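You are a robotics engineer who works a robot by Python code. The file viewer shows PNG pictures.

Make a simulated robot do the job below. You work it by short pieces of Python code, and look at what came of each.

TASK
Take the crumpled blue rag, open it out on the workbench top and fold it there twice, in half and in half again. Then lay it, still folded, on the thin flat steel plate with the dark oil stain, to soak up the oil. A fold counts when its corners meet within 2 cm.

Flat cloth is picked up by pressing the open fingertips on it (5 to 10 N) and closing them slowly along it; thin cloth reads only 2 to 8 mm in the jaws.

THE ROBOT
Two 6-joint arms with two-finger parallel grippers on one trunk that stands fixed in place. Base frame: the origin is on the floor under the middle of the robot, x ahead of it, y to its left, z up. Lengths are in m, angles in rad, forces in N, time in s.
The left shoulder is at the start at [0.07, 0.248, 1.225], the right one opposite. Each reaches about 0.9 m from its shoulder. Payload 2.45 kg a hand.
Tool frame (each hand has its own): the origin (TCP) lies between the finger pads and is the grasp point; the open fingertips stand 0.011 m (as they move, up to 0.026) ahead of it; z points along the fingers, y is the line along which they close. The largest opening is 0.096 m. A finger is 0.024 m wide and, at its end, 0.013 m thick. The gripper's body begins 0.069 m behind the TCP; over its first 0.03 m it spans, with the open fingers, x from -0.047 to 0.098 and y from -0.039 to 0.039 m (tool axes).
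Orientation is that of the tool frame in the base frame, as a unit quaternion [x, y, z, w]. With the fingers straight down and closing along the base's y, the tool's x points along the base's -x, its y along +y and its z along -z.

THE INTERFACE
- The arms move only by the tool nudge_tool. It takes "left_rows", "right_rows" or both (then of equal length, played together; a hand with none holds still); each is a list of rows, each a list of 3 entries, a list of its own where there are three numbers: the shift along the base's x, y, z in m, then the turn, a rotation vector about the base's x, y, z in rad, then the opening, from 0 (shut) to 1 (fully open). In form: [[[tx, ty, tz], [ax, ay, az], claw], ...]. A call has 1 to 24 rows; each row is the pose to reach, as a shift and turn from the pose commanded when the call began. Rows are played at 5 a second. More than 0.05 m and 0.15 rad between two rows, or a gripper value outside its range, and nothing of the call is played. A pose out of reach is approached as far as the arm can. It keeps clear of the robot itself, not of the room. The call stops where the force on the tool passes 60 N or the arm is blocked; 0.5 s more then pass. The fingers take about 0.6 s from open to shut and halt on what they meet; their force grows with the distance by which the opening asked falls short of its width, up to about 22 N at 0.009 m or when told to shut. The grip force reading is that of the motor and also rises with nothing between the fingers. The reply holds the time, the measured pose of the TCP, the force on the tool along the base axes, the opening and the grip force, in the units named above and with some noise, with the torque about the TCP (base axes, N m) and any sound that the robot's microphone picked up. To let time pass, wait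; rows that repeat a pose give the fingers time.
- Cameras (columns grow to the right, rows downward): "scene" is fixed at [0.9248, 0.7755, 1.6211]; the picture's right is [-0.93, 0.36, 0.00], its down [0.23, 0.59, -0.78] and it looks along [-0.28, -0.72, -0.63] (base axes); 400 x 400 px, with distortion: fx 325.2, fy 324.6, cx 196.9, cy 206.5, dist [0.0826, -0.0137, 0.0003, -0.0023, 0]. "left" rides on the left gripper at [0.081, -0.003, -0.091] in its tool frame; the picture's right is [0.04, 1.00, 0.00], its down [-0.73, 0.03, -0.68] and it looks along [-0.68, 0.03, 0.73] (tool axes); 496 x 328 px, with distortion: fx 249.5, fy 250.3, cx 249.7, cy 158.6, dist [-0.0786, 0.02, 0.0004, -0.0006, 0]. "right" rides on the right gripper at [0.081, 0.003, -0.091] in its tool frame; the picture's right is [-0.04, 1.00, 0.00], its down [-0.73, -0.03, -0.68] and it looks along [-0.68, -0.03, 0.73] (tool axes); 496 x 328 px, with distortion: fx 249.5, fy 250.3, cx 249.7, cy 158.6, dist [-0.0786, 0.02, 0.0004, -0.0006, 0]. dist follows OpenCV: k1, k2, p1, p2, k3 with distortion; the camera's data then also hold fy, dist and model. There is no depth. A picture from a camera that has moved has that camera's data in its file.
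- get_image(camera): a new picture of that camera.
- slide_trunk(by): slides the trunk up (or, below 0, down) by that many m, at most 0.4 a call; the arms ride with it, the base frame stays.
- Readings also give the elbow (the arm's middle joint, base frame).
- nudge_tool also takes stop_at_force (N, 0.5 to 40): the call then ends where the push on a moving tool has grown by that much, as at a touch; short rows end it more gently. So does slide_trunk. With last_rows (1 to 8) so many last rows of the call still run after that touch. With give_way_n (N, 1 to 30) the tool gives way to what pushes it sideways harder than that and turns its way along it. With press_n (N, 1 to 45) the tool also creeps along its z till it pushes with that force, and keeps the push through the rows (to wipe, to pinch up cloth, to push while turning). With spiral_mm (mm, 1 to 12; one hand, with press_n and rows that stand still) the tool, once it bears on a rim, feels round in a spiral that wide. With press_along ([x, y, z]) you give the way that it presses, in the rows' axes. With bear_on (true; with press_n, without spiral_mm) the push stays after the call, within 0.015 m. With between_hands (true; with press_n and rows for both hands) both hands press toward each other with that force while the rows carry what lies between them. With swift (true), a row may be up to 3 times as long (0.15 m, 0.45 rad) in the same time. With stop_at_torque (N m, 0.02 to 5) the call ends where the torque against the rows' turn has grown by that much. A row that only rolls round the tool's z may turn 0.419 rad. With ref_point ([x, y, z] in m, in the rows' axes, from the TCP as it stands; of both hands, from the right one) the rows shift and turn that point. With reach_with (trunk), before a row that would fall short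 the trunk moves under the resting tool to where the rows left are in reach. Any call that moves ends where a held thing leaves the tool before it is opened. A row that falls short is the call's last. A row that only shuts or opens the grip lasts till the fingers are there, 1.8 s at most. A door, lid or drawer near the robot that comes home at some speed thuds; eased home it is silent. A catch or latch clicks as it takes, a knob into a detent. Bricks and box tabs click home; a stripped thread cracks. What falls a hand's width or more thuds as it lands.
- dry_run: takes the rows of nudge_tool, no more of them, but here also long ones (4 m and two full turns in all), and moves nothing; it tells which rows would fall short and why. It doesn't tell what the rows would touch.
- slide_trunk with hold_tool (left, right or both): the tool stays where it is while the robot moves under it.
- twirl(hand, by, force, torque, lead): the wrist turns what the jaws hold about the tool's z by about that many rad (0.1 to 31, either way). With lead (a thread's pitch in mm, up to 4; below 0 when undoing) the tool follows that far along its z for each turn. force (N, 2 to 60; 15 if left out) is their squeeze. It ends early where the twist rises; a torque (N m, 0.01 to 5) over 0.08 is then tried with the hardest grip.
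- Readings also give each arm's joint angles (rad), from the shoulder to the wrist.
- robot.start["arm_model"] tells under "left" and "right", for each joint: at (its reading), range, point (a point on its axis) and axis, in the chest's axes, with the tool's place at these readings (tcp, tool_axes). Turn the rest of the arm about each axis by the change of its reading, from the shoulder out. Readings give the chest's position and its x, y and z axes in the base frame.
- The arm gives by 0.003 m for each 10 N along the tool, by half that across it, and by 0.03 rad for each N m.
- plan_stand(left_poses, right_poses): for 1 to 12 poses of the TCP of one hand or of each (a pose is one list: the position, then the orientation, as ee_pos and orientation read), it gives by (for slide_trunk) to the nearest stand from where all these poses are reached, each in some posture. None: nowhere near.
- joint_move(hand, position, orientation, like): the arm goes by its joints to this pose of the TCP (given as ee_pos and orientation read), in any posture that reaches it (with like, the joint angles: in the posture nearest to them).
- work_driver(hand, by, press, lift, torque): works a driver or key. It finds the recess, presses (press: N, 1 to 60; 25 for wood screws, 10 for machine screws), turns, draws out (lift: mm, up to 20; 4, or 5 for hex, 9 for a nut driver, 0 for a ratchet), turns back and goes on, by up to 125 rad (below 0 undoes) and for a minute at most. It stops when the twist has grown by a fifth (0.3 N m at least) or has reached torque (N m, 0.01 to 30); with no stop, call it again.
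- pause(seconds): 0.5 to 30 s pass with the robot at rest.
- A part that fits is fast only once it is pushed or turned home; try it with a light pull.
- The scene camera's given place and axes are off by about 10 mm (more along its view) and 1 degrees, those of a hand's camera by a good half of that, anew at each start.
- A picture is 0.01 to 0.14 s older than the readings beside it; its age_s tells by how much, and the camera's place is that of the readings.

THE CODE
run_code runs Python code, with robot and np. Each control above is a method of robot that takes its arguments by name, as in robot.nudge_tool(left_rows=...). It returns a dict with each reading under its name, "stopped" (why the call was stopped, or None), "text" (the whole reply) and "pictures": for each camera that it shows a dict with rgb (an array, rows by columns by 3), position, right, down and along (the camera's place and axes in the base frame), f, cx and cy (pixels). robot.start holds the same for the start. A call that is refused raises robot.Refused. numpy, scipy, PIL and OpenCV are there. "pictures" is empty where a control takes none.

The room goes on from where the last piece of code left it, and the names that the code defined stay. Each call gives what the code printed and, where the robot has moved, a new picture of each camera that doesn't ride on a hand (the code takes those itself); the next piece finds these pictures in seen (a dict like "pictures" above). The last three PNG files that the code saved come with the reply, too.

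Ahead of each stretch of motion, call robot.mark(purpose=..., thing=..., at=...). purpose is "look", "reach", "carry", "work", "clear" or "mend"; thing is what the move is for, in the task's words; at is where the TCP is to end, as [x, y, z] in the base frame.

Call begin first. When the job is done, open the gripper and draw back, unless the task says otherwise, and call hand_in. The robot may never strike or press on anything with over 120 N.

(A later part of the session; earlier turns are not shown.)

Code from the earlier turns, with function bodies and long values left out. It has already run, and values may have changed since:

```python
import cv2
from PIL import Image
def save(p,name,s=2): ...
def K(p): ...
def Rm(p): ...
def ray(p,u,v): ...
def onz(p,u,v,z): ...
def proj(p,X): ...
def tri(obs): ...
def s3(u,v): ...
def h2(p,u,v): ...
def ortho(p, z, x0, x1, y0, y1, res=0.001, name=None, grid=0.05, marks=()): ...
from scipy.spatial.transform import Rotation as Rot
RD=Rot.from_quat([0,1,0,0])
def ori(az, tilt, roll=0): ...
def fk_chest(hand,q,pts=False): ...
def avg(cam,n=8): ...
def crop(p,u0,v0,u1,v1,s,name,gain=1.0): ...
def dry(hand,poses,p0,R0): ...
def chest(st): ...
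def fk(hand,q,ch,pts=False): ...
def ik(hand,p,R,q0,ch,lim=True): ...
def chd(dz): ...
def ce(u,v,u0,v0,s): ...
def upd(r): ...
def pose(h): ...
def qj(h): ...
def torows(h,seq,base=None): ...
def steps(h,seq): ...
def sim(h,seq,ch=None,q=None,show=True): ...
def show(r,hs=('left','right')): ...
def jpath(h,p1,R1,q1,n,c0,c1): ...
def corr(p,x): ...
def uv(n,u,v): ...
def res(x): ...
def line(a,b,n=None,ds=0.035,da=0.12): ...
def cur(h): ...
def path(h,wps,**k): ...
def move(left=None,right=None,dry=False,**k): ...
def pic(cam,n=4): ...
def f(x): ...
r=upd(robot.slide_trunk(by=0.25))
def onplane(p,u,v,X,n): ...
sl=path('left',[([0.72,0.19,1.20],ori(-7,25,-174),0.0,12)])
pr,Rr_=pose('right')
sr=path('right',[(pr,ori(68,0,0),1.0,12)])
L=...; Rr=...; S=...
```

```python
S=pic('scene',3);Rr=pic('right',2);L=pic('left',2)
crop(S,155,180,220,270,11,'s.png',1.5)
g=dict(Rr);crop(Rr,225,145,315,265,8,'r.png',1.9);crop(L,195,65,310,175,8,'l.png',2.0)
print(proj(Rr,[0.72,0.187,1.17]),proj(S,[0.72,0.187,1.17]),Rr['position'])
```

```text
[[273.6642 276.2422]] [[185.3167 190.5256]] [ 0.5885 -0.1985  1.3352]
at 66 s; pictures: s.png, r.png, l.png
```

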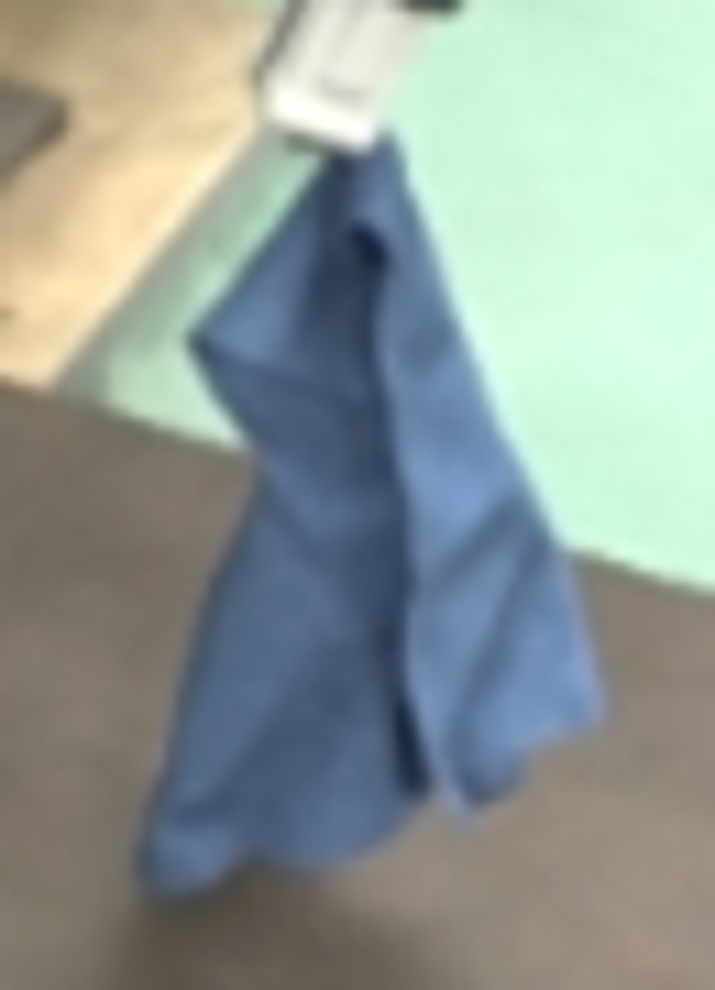

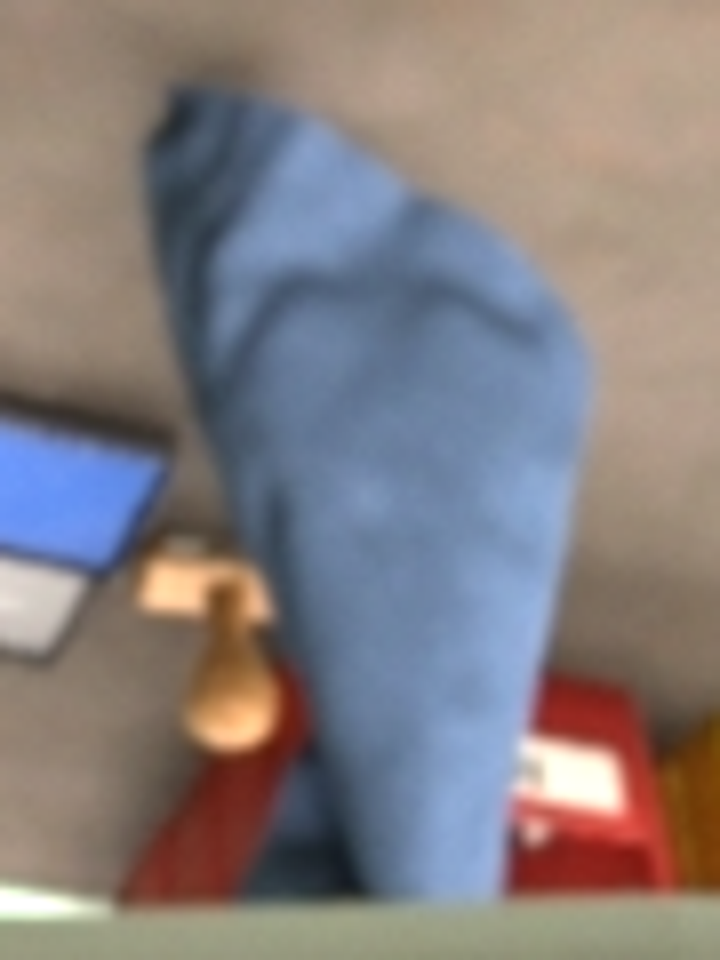

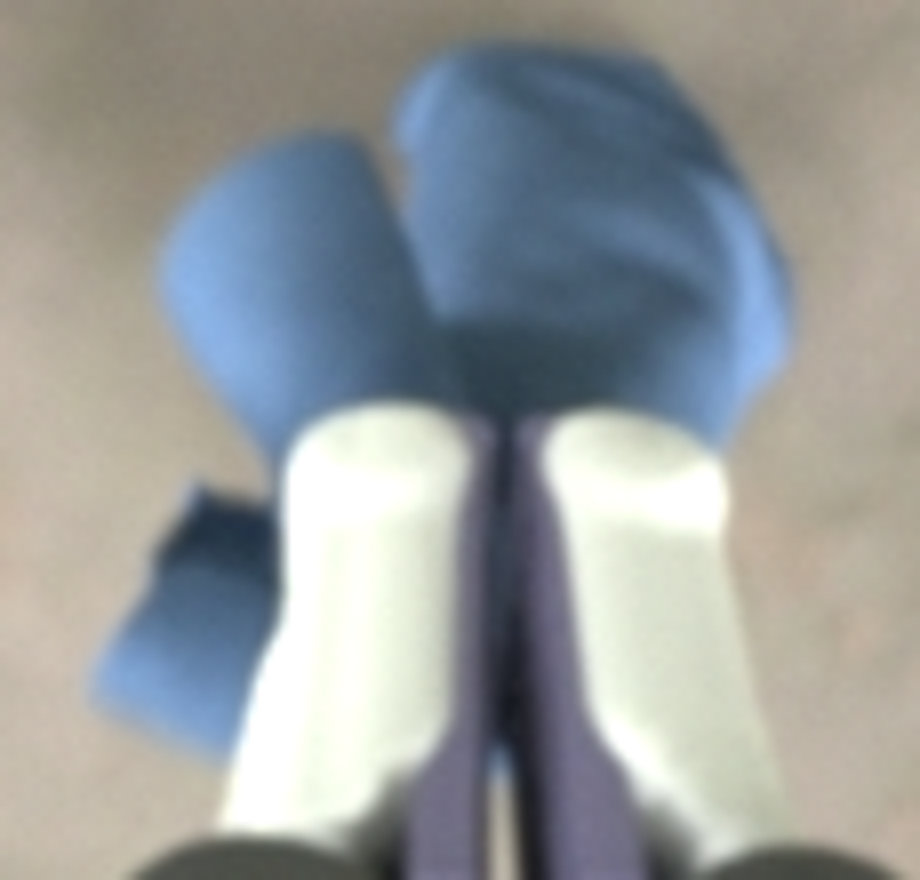

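```python
sS=lambda u,v:(S,*ce(u,v,155,180,11));sR=lambda u,v:(Rr,*ce(u,v,225,145,8));sL=lambda u,v:(L,*ce(u,v,195,65,8))
G=np.array([0.718,0.187,1.175])
for n,o in dict(left=[sS(150,880),sL(410,90)],left2=[sS(150,880),sR(150,150)],right=[sS(465,825),sL(198,485)],bulge=[sS(600,715),sL(95,685)],bulge2=[sS(600,715),sR(595,370)],flap=[sS(192,340),sL(300,135)],low=[sR(175,90),sL(650,65)],low2=[sR(310,110),sL(790,300)],low3=[sR(175,90),sS(310,870)]).items():
    X,e=tri(o);print(n,X,e,np.linalg.norm(X-G).round(3))
Rl=ori(-7,25,-174)
sl=path('left',[([0.705,0.30,1.165],Rl,0,4),([0.705,0.27,1.125],Rl,0,2),([0.70,0.17,1.02],ori(-20,25,178),0,6),([0.70,0.06,0.94],ori(-30,25,170),0,6)])
sim('left',sl[::3]+sl[-1:]);move(left=sl,dry=True)
```

```text
left [0.7692 0.1922 0.9527] [0.0051, 0.0051] 0.228
left2 [0.7656 0.1575 0.9145] [0.0003, 0.0003] 0.266
right [0.7092 0.2373 0.994 ] [0.0003, 0.0003] 0.188
bulge [0.6855 0.2519 1.0346] [0.0037, 0.0037] 0.158
bulge2 [0.6616 0.213  0.9907] [0.0016, 0.0016] 0.195
flap [0.7577 0.1962 1.1268] [0.0004, 0.0004] 0.063
low [0.7584 0.1497 0.9   ] [0.0035, 0.0035] 0.28
low2 [0.7122 0.1347 0.9443] [0.0041, 0.0041] 0.237
low3 [0.7376 0.1535 0.9039] [0.017, 0.017] 0.274
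[0.714 0.216 1.191] [ 2.36 -0.05  1.42  0.15 -0.5   2.84] 
[0.705 0.3   1.165] [ 2.34  0.14  1.47  0.01 -0.44  2.78] 
[0.704 0.253 1.108] [ 2.24  0.04  1.5   0.19 -0.32  2.7 ] 
[0.702 0.203 1.055] [ 2.14 -0.05  1.49  0.5  -0.25  2.44] 
[0.7   0.152 1.007] [ 2.03 -0.15  1.43  0.78 -0.23  2.24] 
[0.7   0.097 0.967] [ 1.93 -0.24  1.33  0.85 -0.24  2.25] 
[0.7  0.06 0.94] [ 1.85 -0.29  1.24  0.81 -0.24  2.33] 
18 [(np.float64(0.0296), 0.0194)] every row is in reach
at 70 s; pictures: scene
```

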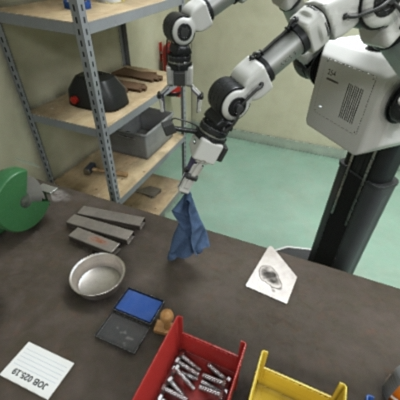

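```python
sl=path('left',[([0.715,0.25,1.215],ori(-2,25,-174),0,3),([0.705,0.33,1.205],ori(3,25,-174),0,3),([0.705,0.345,1.185],ori(3,25,-174),0,2),([0.703,0.32,1.135],ori(3,23,-174),0,3),([0.695,0.21,1.02],ori(-5,20,-180),0,6),([0.685,0.07,0.945],ori(-18,20,165),0,7)])
sim('left',sl[::3]+sl[-1:])
if move(left=sl,dry=True):
    robot.mark(purpose='work',thing='open out the blue rag on the workbench top',at=[0.685,0.07,0.945])
    move(left=sl)
    L=pic('left',1);save(L,'l.png');S=pic('scene',1);crop(S,130,190,270,330,7,'s.png',1.4);Rr=pic('right',1);crop(Rr,160,90,380,260,5,'r.png',1.6)
```

```text
[0.717 0.208 1.205] [ 2.37 -0.07  1.4   0.13 -0.54  2.91] 
[0.712 0.277 1.212] [ 2.39  0.06  1.42 -0.04 -0.54  3.  ] 
[0.705 0.338 1.195] [ 2.38  0.2   1.43 -0.14 -0.51  3.  ] SHORT 0.006
[0.704 0.328 1.152] [ 2.31  0.18  1.44 -0.12 -0.45  3.  ] SHORT 0.006
[0.7   0.283 1.097] [ 2.22  0.09  1.47 -0.02 -0.36  3.  ] SHORT 0.004
[0.696 0.228 1.039] [ 2.11 -0.04  1.45  0.1  -0.3   3.  ] 
[0.692 0.17  0.999] [ 2.02 -0.15  1.41  0.26 -0.27  2.97] 
[0.688 0.11  0.966] [ 1.95 -0.26  1.34  0.37 -0.26  3.  ] 
[0.685 0.07  0.945] [ 1.89 -0.32  1.29  0.44 -0.25  3.  ] SHORT 0.002
24 [(np.float64(0.0271), 0.0296)] every row is in reach
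stopped None t 80.5
left [0.6862, 0.0708, 0.946] F [-0.9, -0.2, -0.3] gap 0.0008 19.6 q [1.909, -0.321, 0.0, 1.311, 0.461, -0.244, 2.981]
chest [0.006, 0.0014, 1.2952] []
at 83 s; pictures: scene, l.png, s.png, r.png
```

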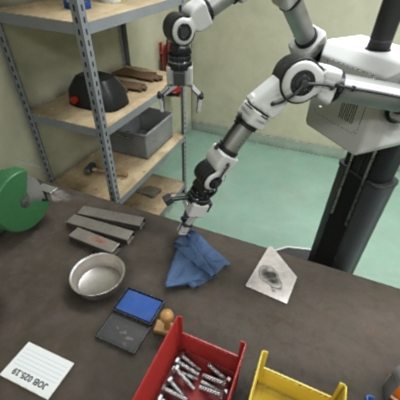

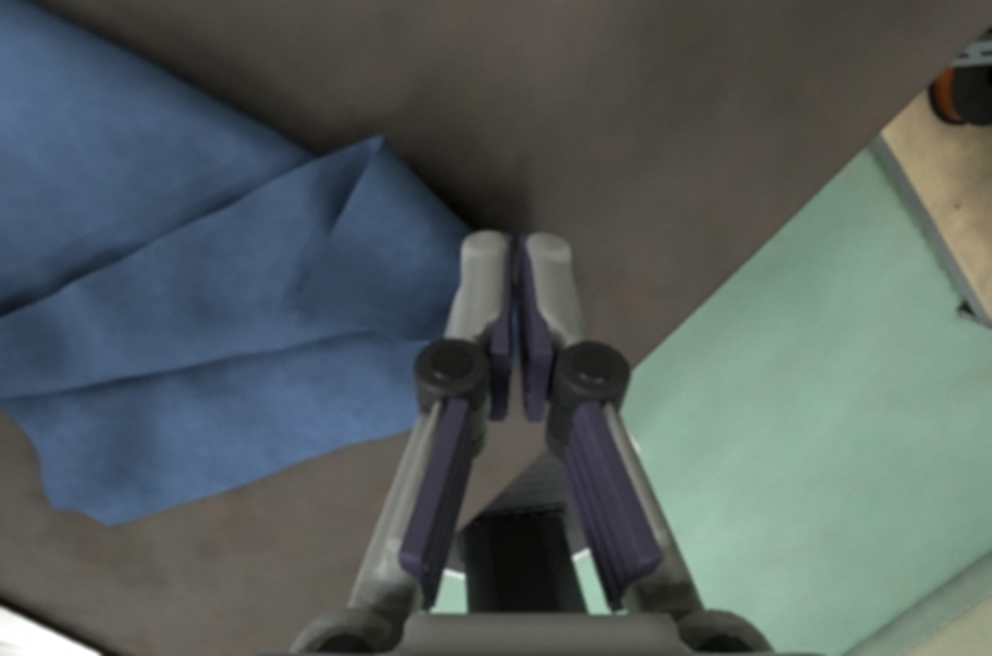

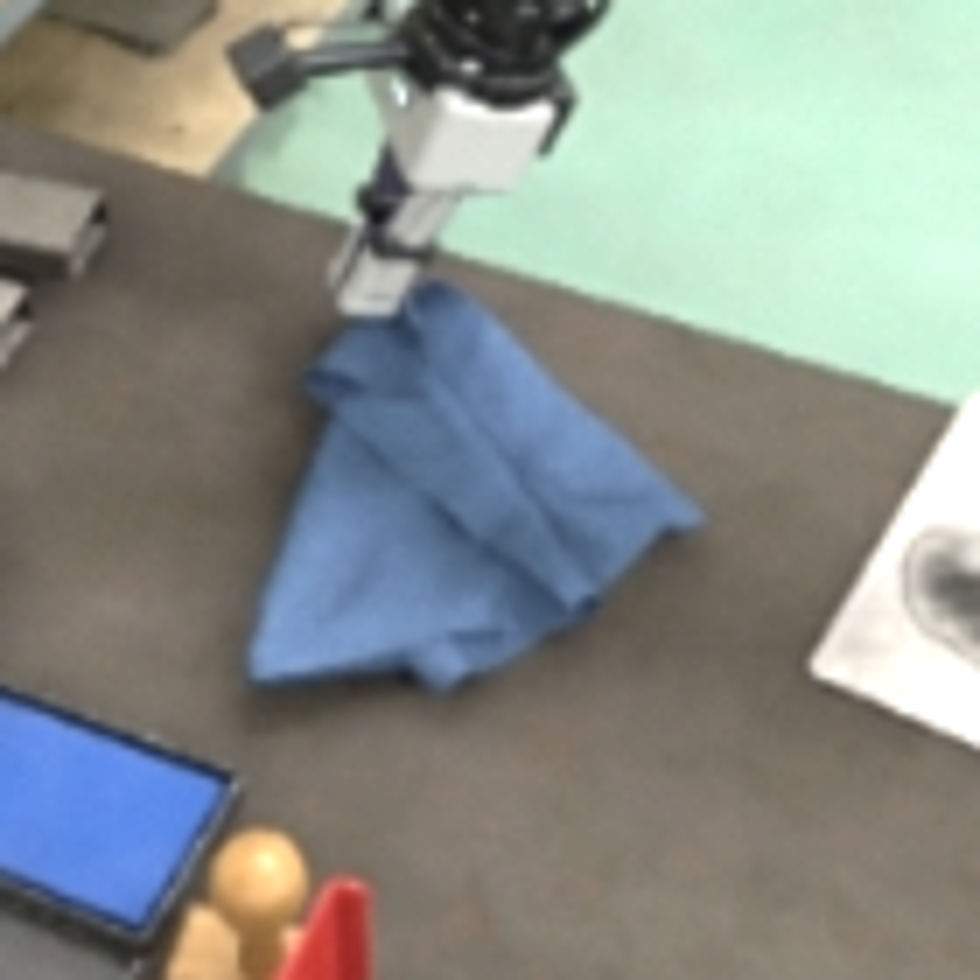

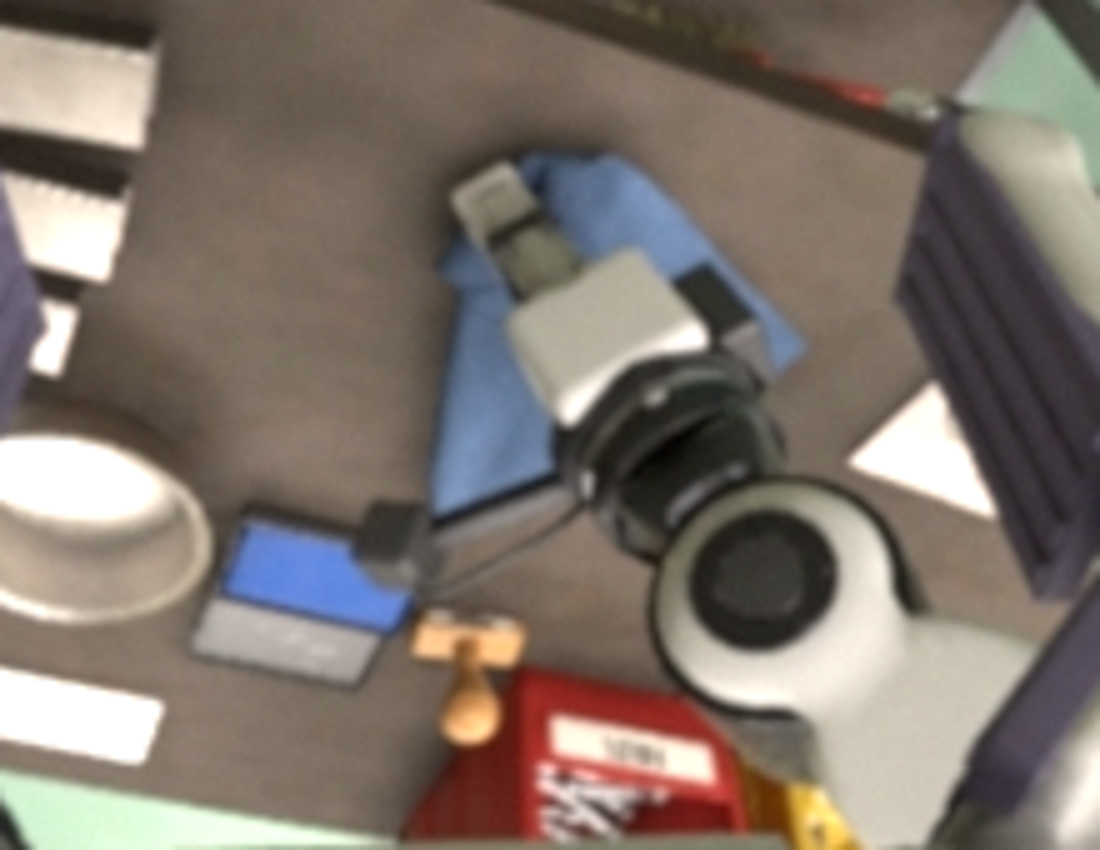

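```python
def omap(p,name,box=(0.52,0.90,-0.02,0.40),z=0.903,gain=1.5,res=0.0004,marks=()):
    g=dict(p);g['rgb']=np.clip(p['rgb']*gain,0,255);ortho(g,z,*box,res,name,0.05,marks)
p,R=pose('left')
sl=path('left',[(p+[0,0,-0.008],R,0.15,1),(p+[0,0,-0.005],R,0.35,1),(p+[0,0.0,0.03],R,0.5,2),([0.66,0.13,1.04],ori(-10,18,175),0.9,4),([0.655,0.18,1.07],ori(-5,22,-178),1.0,3)])
if move(left=sl,dry=True):
    robot.mark(purpose='clear',thing='blue rag',at=[0.655,0.18,1.07])
    move(left=sl)
    L=pic('left',2);save(L,'l.png');S=pic('scene',2);omap(S,'o1.png');omap(L,'o2.png')
```

```text
11 [(np.float64(0.0228), 0.0286)] every row is in reach
stopped None t 90.0
left [0.6535, 0.183, 1.0699] F [0.1, -0.1, 0.3] gap 0.0959 0.0 q [2.262, -0.168, 0.0, 1.682, 0.372, -0.202, 2.819]
chest [0.0057, 0.0019, 1.2952] []
at 90 s; pictures: scene, l.png, o1.png, o2.png
```

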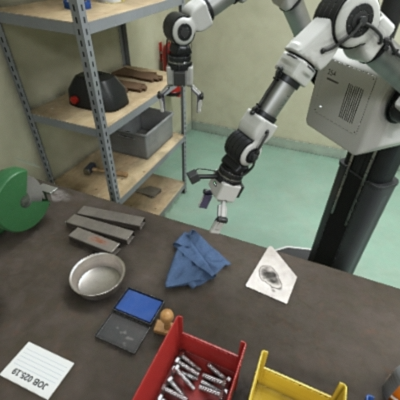

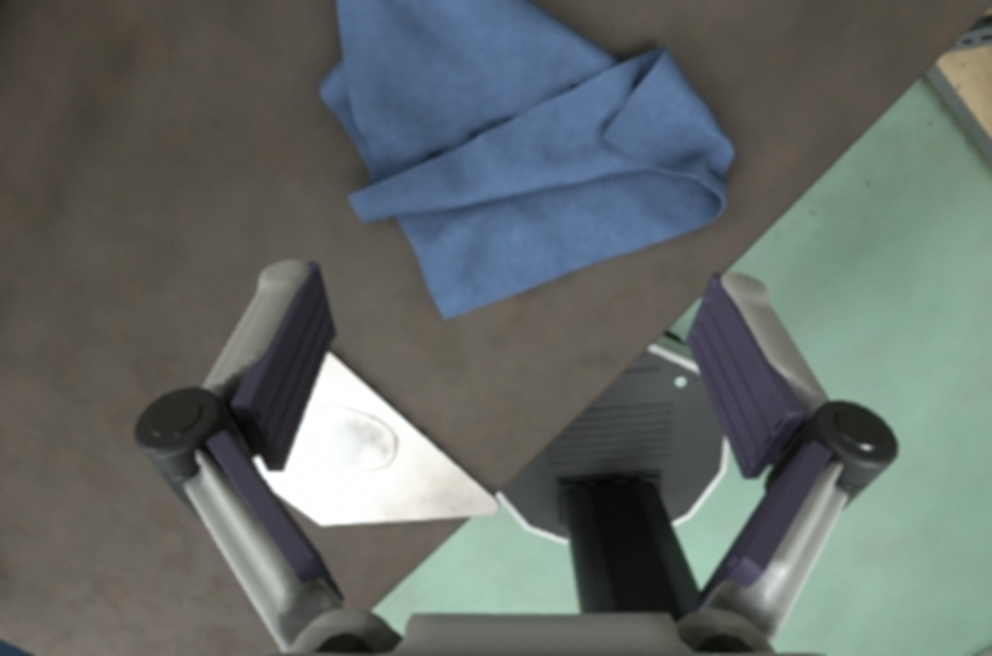

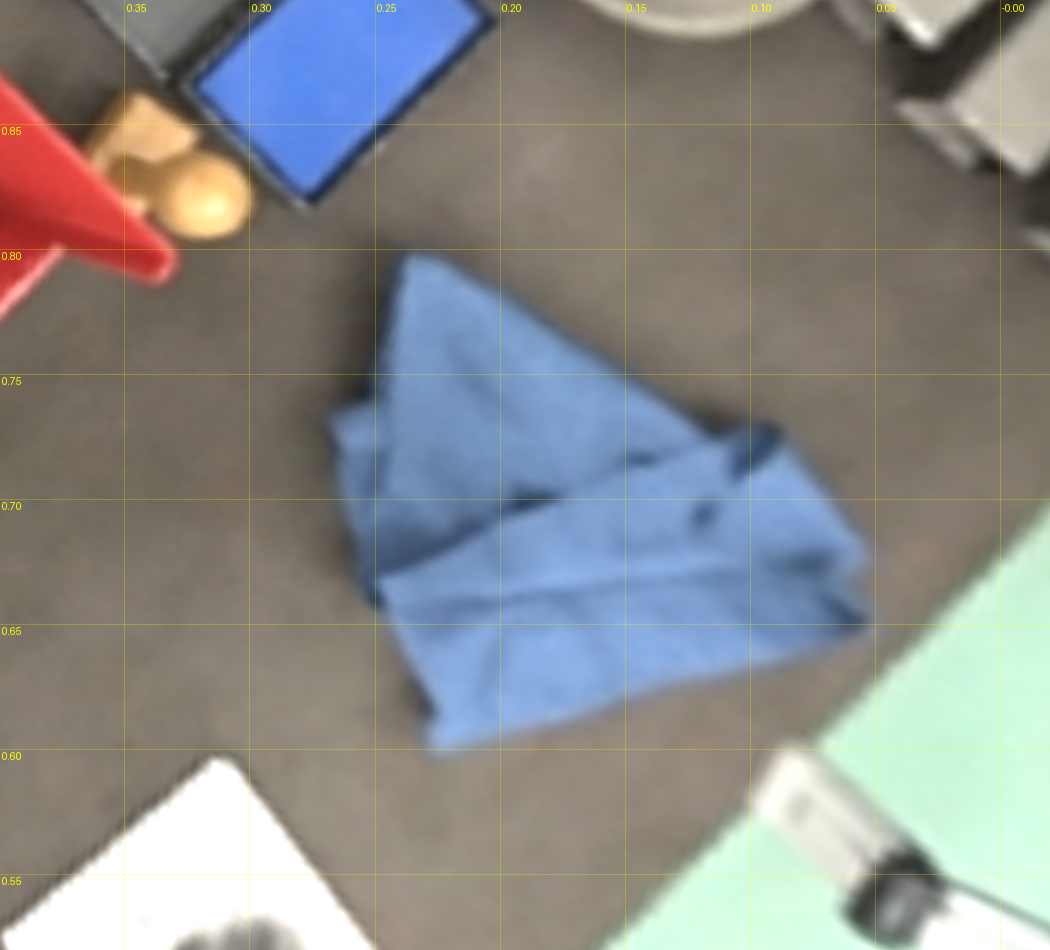

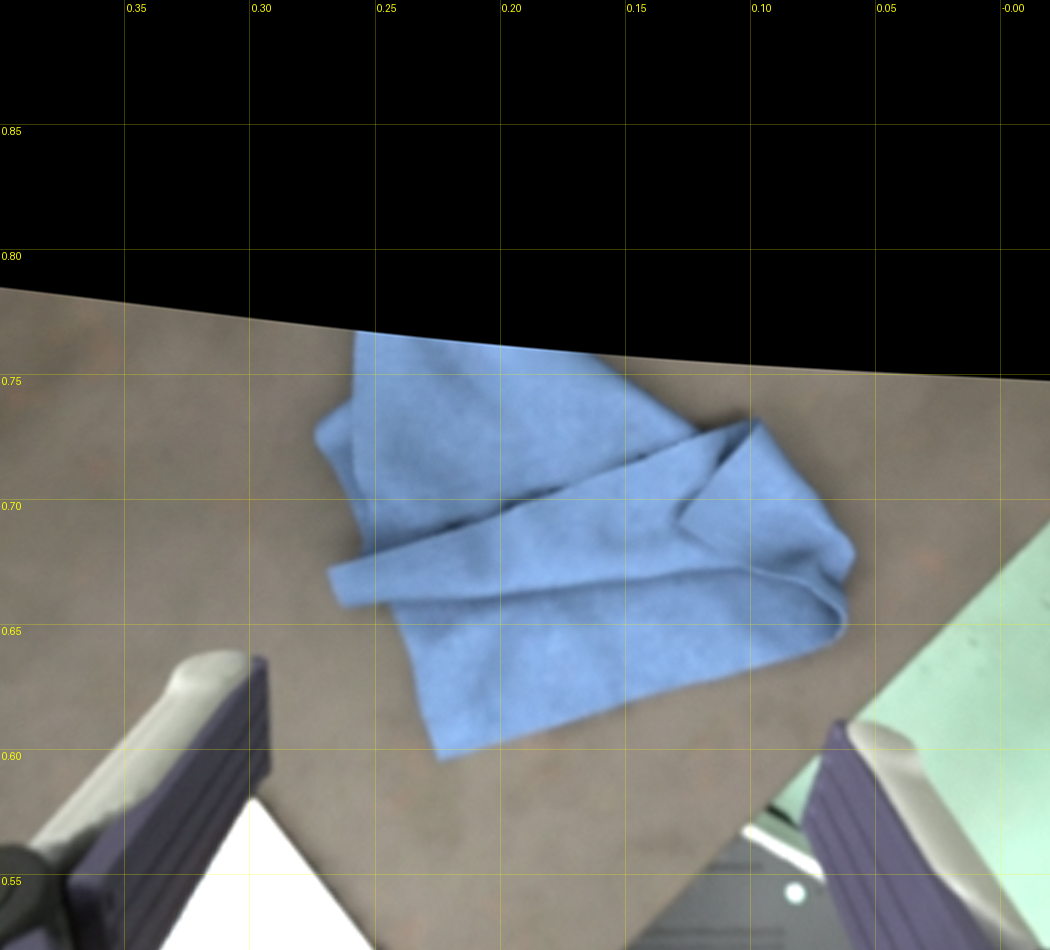

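```python
def enh(p,u0,v0,u1,v1,s,name,sharp=1.0):
    a=p['rgb'][v0:v1,u0:u1].astype(np.float32)
    a=cv2.resize(a,None,fx=s,fy=s,interpolation=cv2.INTER_CUBIC)
    a=a+sharp*(a-cv2.GaussianBlur(a,(0,0),s*1.5))
    lo,hi=np.percentile(a,0.3),np.percentile(a[...,2],97)
    Image.fromarray(np.clip((a-lo)/(hi-lo)*235,0,255).astype(np.uint8)).save(name)
L=pic('left',8);S=pic('scene',8);Rr=pic('right',6)
enh(L,150,0,380,170,6,'l.png');enh(S,158,222,238,296,13,'s.png');enh(Rr,230,105,340,215,9,'r.png')
```

```text
at 90 s; pictures: l.png, s.png, r.png
```

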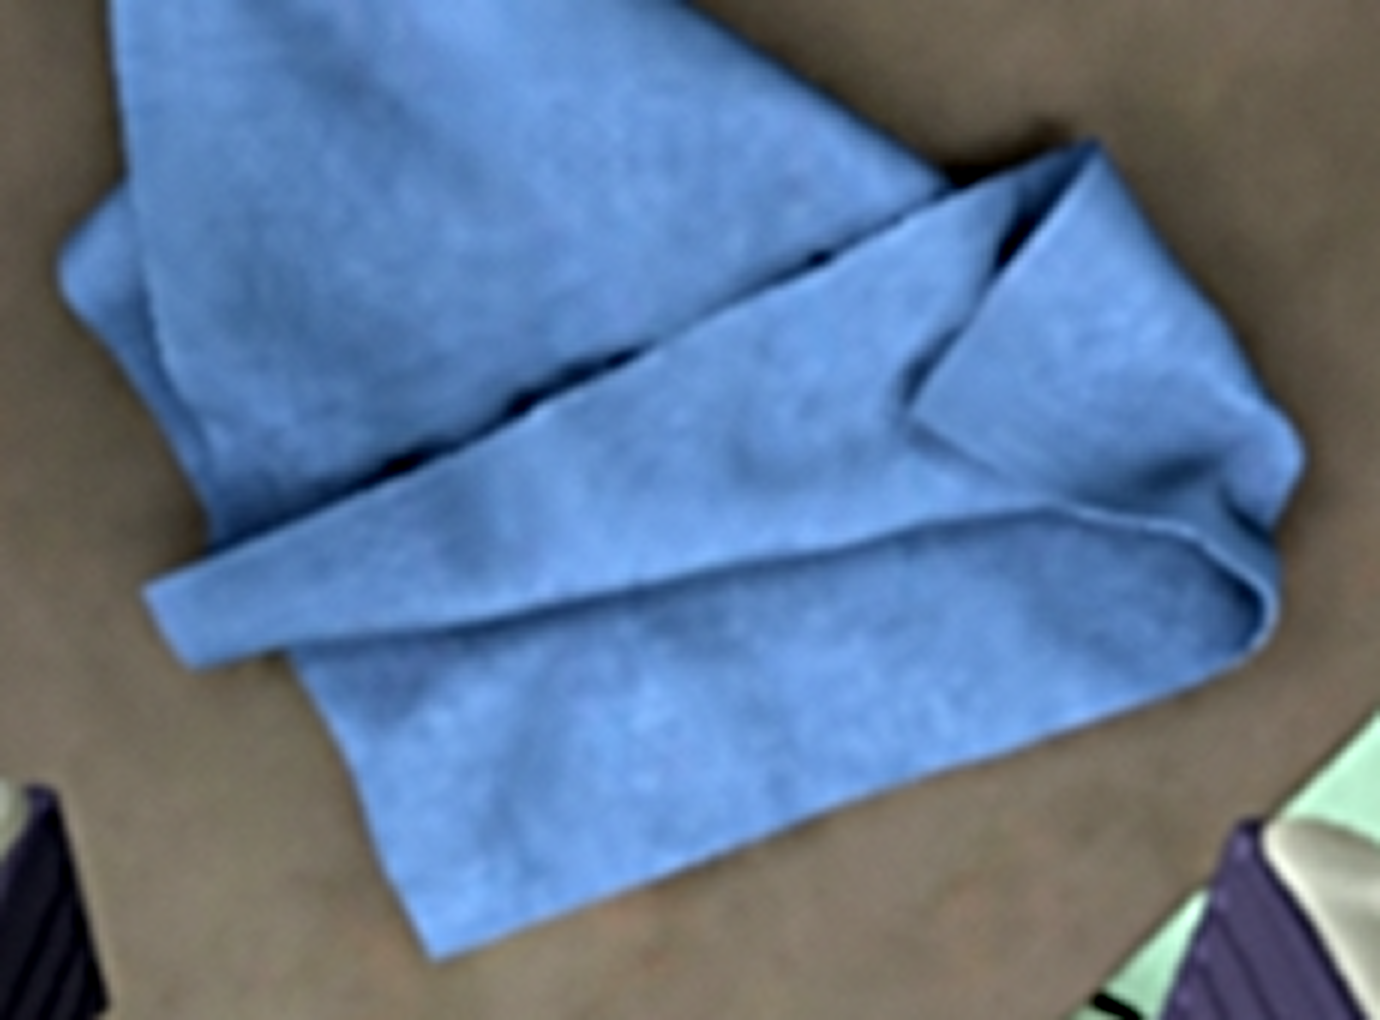

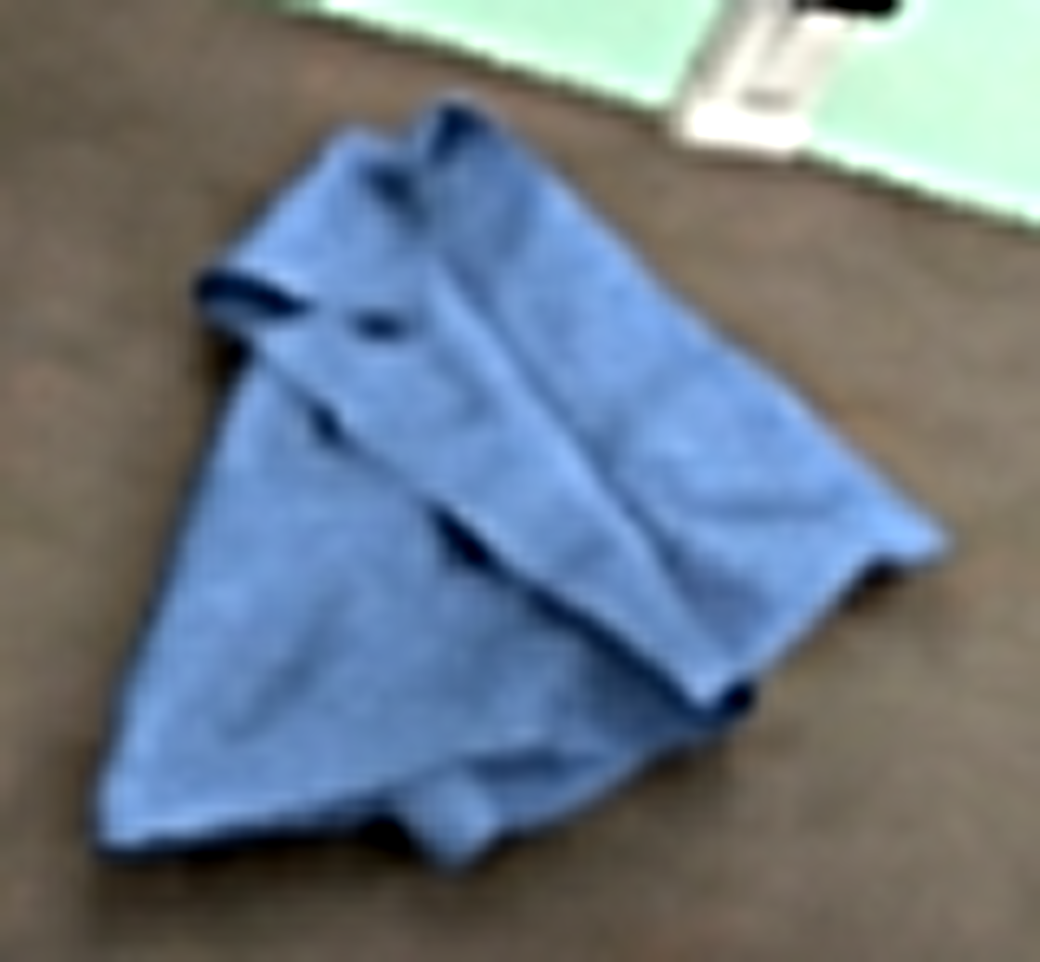

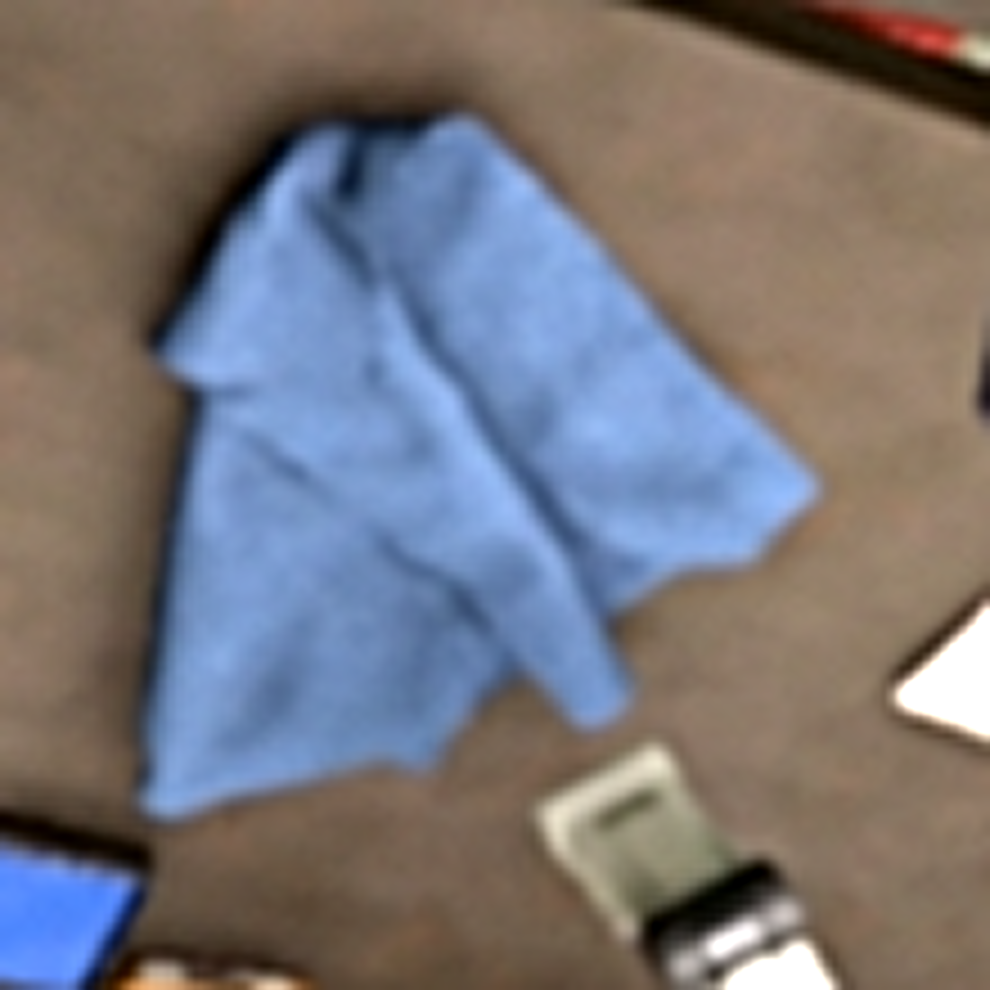

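```python
sS=lambda u,v:(S,*ce(u,v,158,222,13));sR=lambda u,v:(Rr,*ce(u,v,230,105,9));sL=lambda u,v:(L,*ce(u,v,150,0,6))
for n,o in dict(B=[sL(143,592),sR(578,728),sS(700,705)],Bc=[sL(192,668),sR(632,700),sS(750,685)],D=[sL(435,960),sR(820,490),sS(948,540)],far=[sR(145,812),sS(103,845)],bump=[sL(58,272),sR(432,768),sS(455,865)],Af=[sL(1100,142),sR(155,350),sS(197,285)],A=[sL(912,418),sS(385,315)],loop=[sL(1270,620),sR(465,117),sS(450,100)],grip=[sL(1302,455),sR(325,125),sS(350,130)]).items():
    X,e=tri(o);print(n,X,e,tri(o[:2])[0])
omap(Rr,'o1.png')
```

```text
B [0.6758 0.2635 0.9253] [0.0024, 0.0018, 0.0012] [0.6754 0.2597 0.9307]
Bc [0.6613 0.2597 0.9223] [0.0032, 0.0028, 0.0025] [0.6605 0.2547 0.9299]
D [0.5967 0.2254 0.9032] [0.0015, 0.0012, 0.0016] [0.5965 0.2239 0.906 ]
far [0.8022 0.2517 0.9233] [0.0002, 0.0002] [0.8022 0.2517 0.9233]
bump [0.7282 0.2742 0.9118] [0.0032, 0.0063, 0.0066] [0.7233 0.2686 0.9213]
Af [0.7317 0.1019 0.9174] [0.0022, 0.0016, 0.0022] [0.7301 0.101  0.9211]
A [0.6934 0.1297 0.9171] [0.003, 0.003] [0.6934 0.1297 0.9171]
loop [0.6502 0.0688 0.9178] [0.0026, 0.0089, 0.0064] [0.6472 0.07   0.9173]
grip [0.6774 0.063  0.912 ] [0.0025, 0.0059, 0.0034] [0.6758 0.0635 0.9123]
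at 90 s; pictures: o1.png
```

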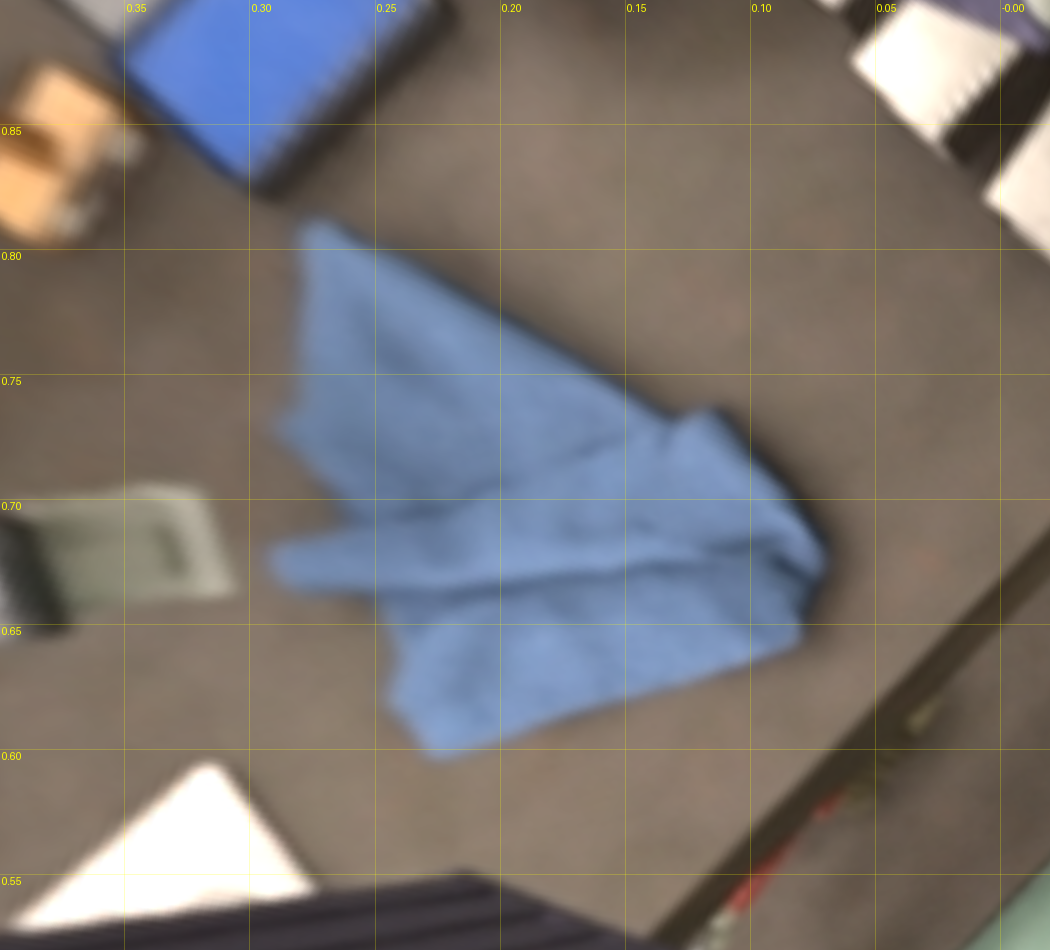

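```python
def down(yaw,tilt=0,az=0):
    # yaw: direction opposite to the camera side (deg); lean the fingers by tilt toward azimuth az
    a=np.radians(az);return Rot.from_rotvec(np.radians(tilt)*np.array([np.sin(a),-np.cos(a),0]))*Rot.from_euler('z',yaw,degrees=True)*RD
print(down(0,30,0).as_matrix()[:,2])
sl=path('left',[([0.668,0.252,0.985],down(100),0.48,13)])
sim('left',sl[::4])
if move(left=sl,dry=True):
    robot.mark(purpose='reach',thing='corner of the blue rag',at=[0.668,0.252,0.932])
    move(left=sl)
    L2=pic('left',2);save(L2,'l.png');omap(L2,'o1.png',(0.6,0.76,0.17,0.33),0.922,res=0.0002,marks=[pose('left')[0]])
```

```text
[ 0.5    0.    -0.866]
[0.655 0.188 1.063] [ 2.23 -0.14  1.64  0.34 -0.24  2.72] 
[0.659 0.21  1.037] [ 2.14 -0.06  1.51  0.24 -0.4   2.36] 
[0.664 0.231 1.011] [ 2.04 -0.01  1.36  0.12 -0.58  2.05] 
[0.668 0.252 0.985] [ 1.93  0.01  1.19 -0.   -0.75  1.74] 
13 [(np.float64(0.0085), 0.1016)] every row is in reach
stopped None t 93.7
left [0.6707, 0.2496, 0.9838] F [-0.4, -0.1, 0.2] gap 0.0464 0.0 q [1.944, 0.007, 0.0, 1.206, 0.005, -0.73, 1.742]
chest [0.0062, 0.0023, 1.2952] []
at 94 s; pictures: scene, l.png, o1.png
```

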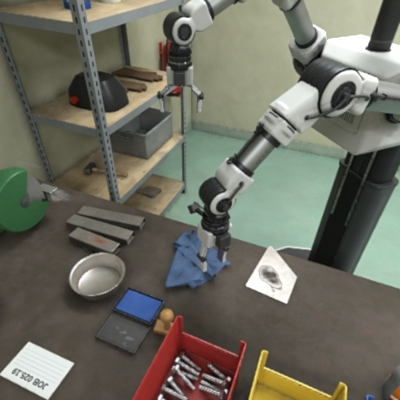

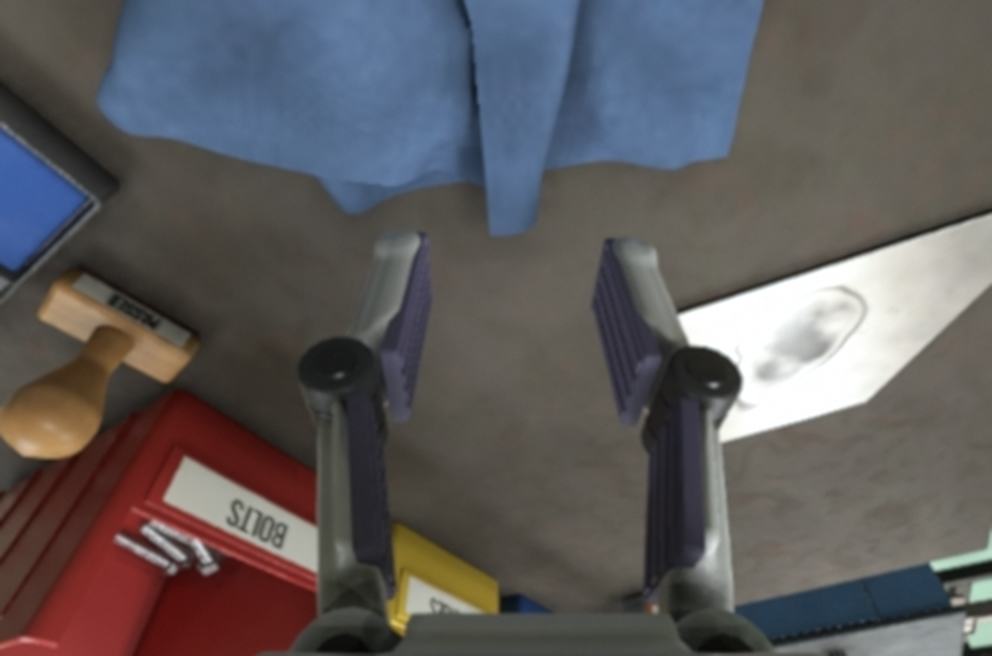

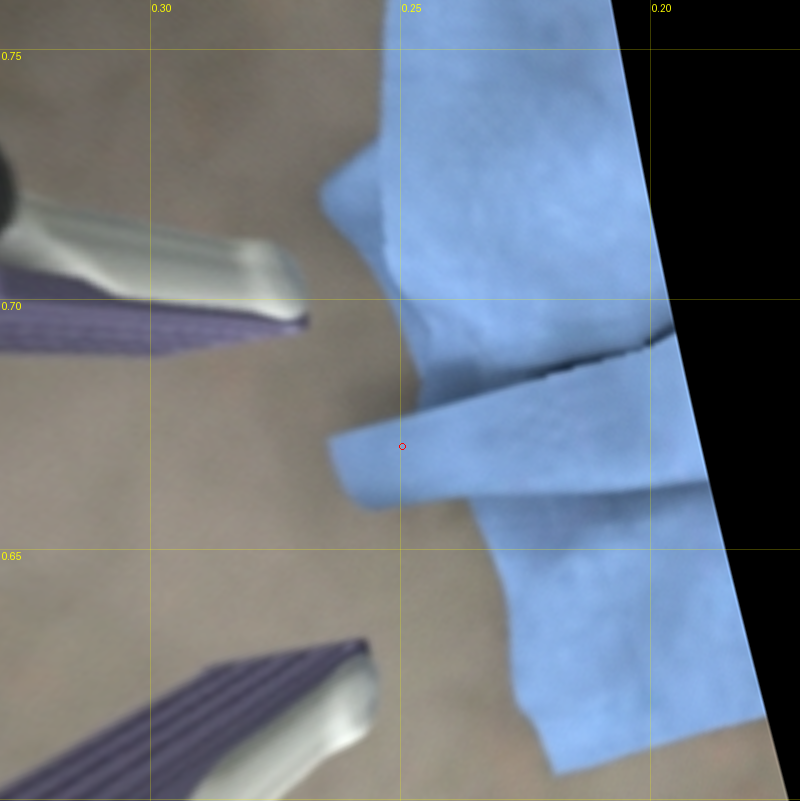

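```python
Rg=down(100)
sl=path('left',[([0.668,0.252,0.945],Rg,0.45,2),([0.668,0.252,0.912],Rg,0.45,4)])
r=move(left=sl,stop_at_force=3)
L2=pic('left',1);save(L2,'l.png')
```

```text
stopped stopped in row 6 (left hand): the force on the tool changed by as much as was asked; the commanded pose now lies on the row's line, as far along as the tool got t 96.9
left [0.6671, 0.253, 0.9278] F [0.0, -0.4, 1.6] gap 0.0426 0.1 q [1.824, 0.005, 0.0, 1.136, -0.007, -0.688, 1.74]
chest [0.006, 0.0022, 1.2952] []
at 97 s; pictures: scene, l.png
```

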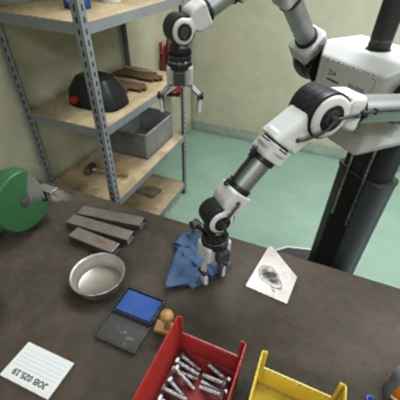

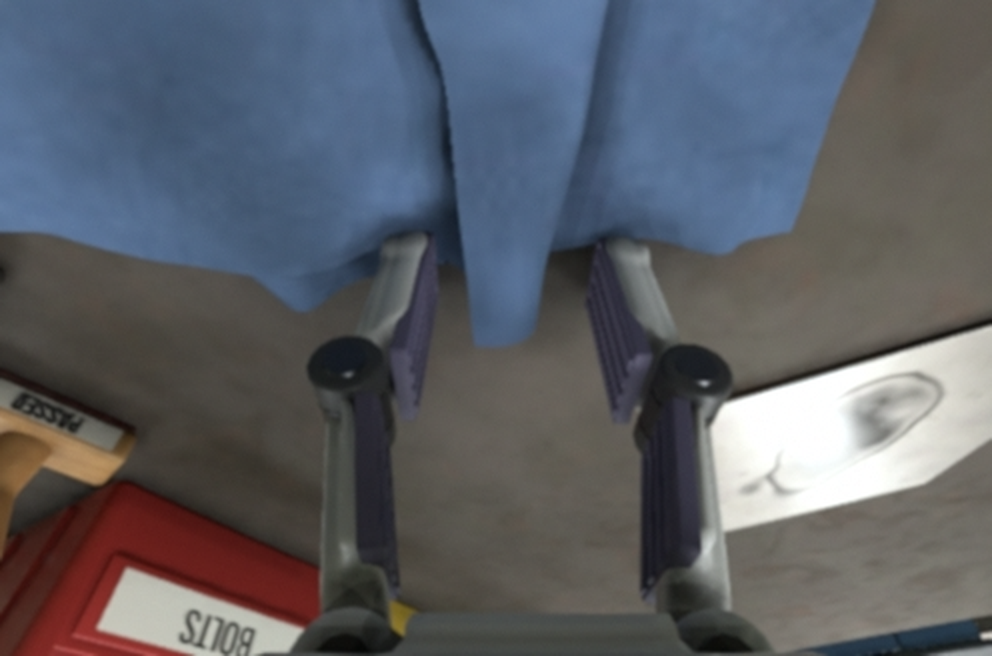

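```python
p,R=pose('left');p=p+[0,0,0.008]
sl=path('left',[(p,Rg,0.44,1),(p,Rg,0,4),(p,Rg,0,1)])
r=move(left=sl)
L2=pic('left',1);save(L2,'l.png')
```

```text
stopped None t 99.4
left [0.6682, 0.2512, 0.9346] F [0.3, 0.4, 0.9] gap 0.0015 21.3 q [1.845, 0.005, 0.0, 1.159, -0.009, -0.675, 1.744]
chest [0.0061, 0.0022, 1.2952] []
at 100 s; pictures: scene, l.png
```

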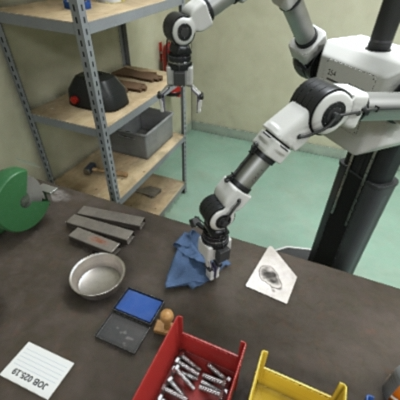

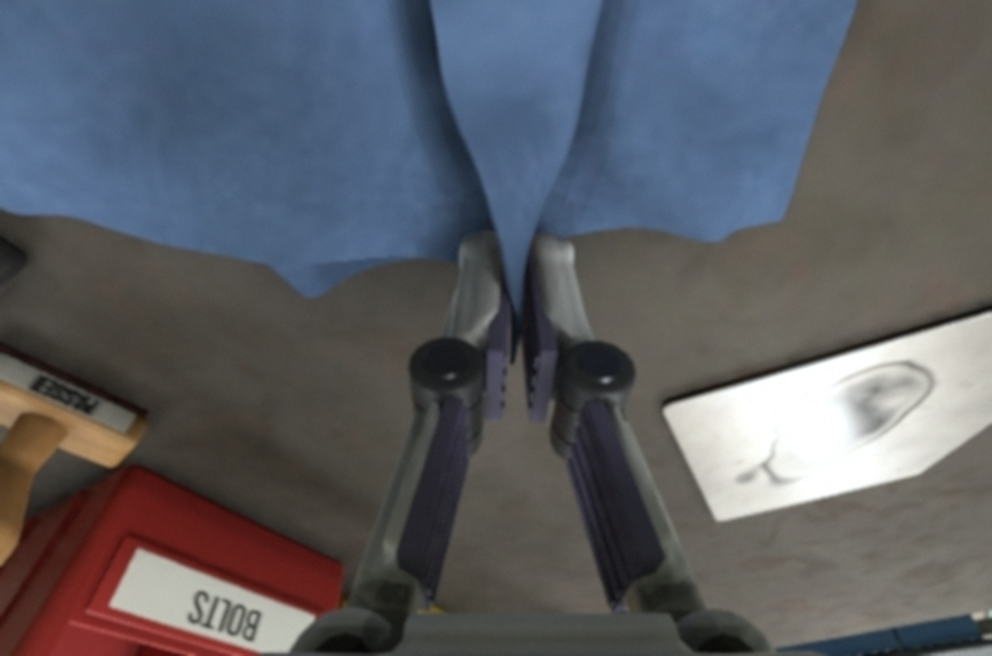

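```python
sl=path('left',[([0.69,0.235,1.0],down(100,3),0,3),([0.73,0.19,1.10],down(100,10),0,5),([0.75,0.175,1.20],down(100,17),0,4),([0.785,0.175,1.265],down(100,24),0,4)])
sim('left',sl[::4]+sl[-1:])
if move(left=sl,dry=True):
    robot.mark(purpose='work',thing='open out the blue rag by its corner',at=[0.785,0.175,1.265])
    move(left=sl)
    L=pic('left',1);save(L,'l.png');S=pic('scene',2);enh(S,110,150,220,300,7,'s.png',0.5);Rr=pic('right',1);enh(Rr,170,110,360,265,6,'r.png',0.5)
```

```text
[0.675 0.246 0.956] [ 1.86 -0.01  1.13 -0.   -0.71  1.75] 
[0.706 0.217 1.04 ] [ 2.   -0.06  1.12  0.03 -0.77  1.78] 
[0.735 0.186 1.125] [ 2.1  -0.11  1.06  0.05 -0.84  1.82] 
[0.759 0.175 1.216] [ 2.2  -0.13  0.98  0.05 -0.89  1.84] 
[0.785 0.175 1.265] [ 2.2  -0.12  0.84  0.03 -0.94  1.85] 
16 [(np.float64(0.0258), 0.0305)] every row is in reach
stopped stopped in row 3 (left hand): the held thing left the tool; the commanded pose is now the measured one t 105.1
left [0.6799, 0.2437, 0.9652] F [0.6, 0.2, -0.3] gap 0.0035 21.5 q [1.897, -0.012, 0.0, 1.164, -0.002, -0.698, 1.759]
chest [0.0065, 0.0009, 1.294] []
at 108 s; pictures: scene, l.png, s.png, r.png
```

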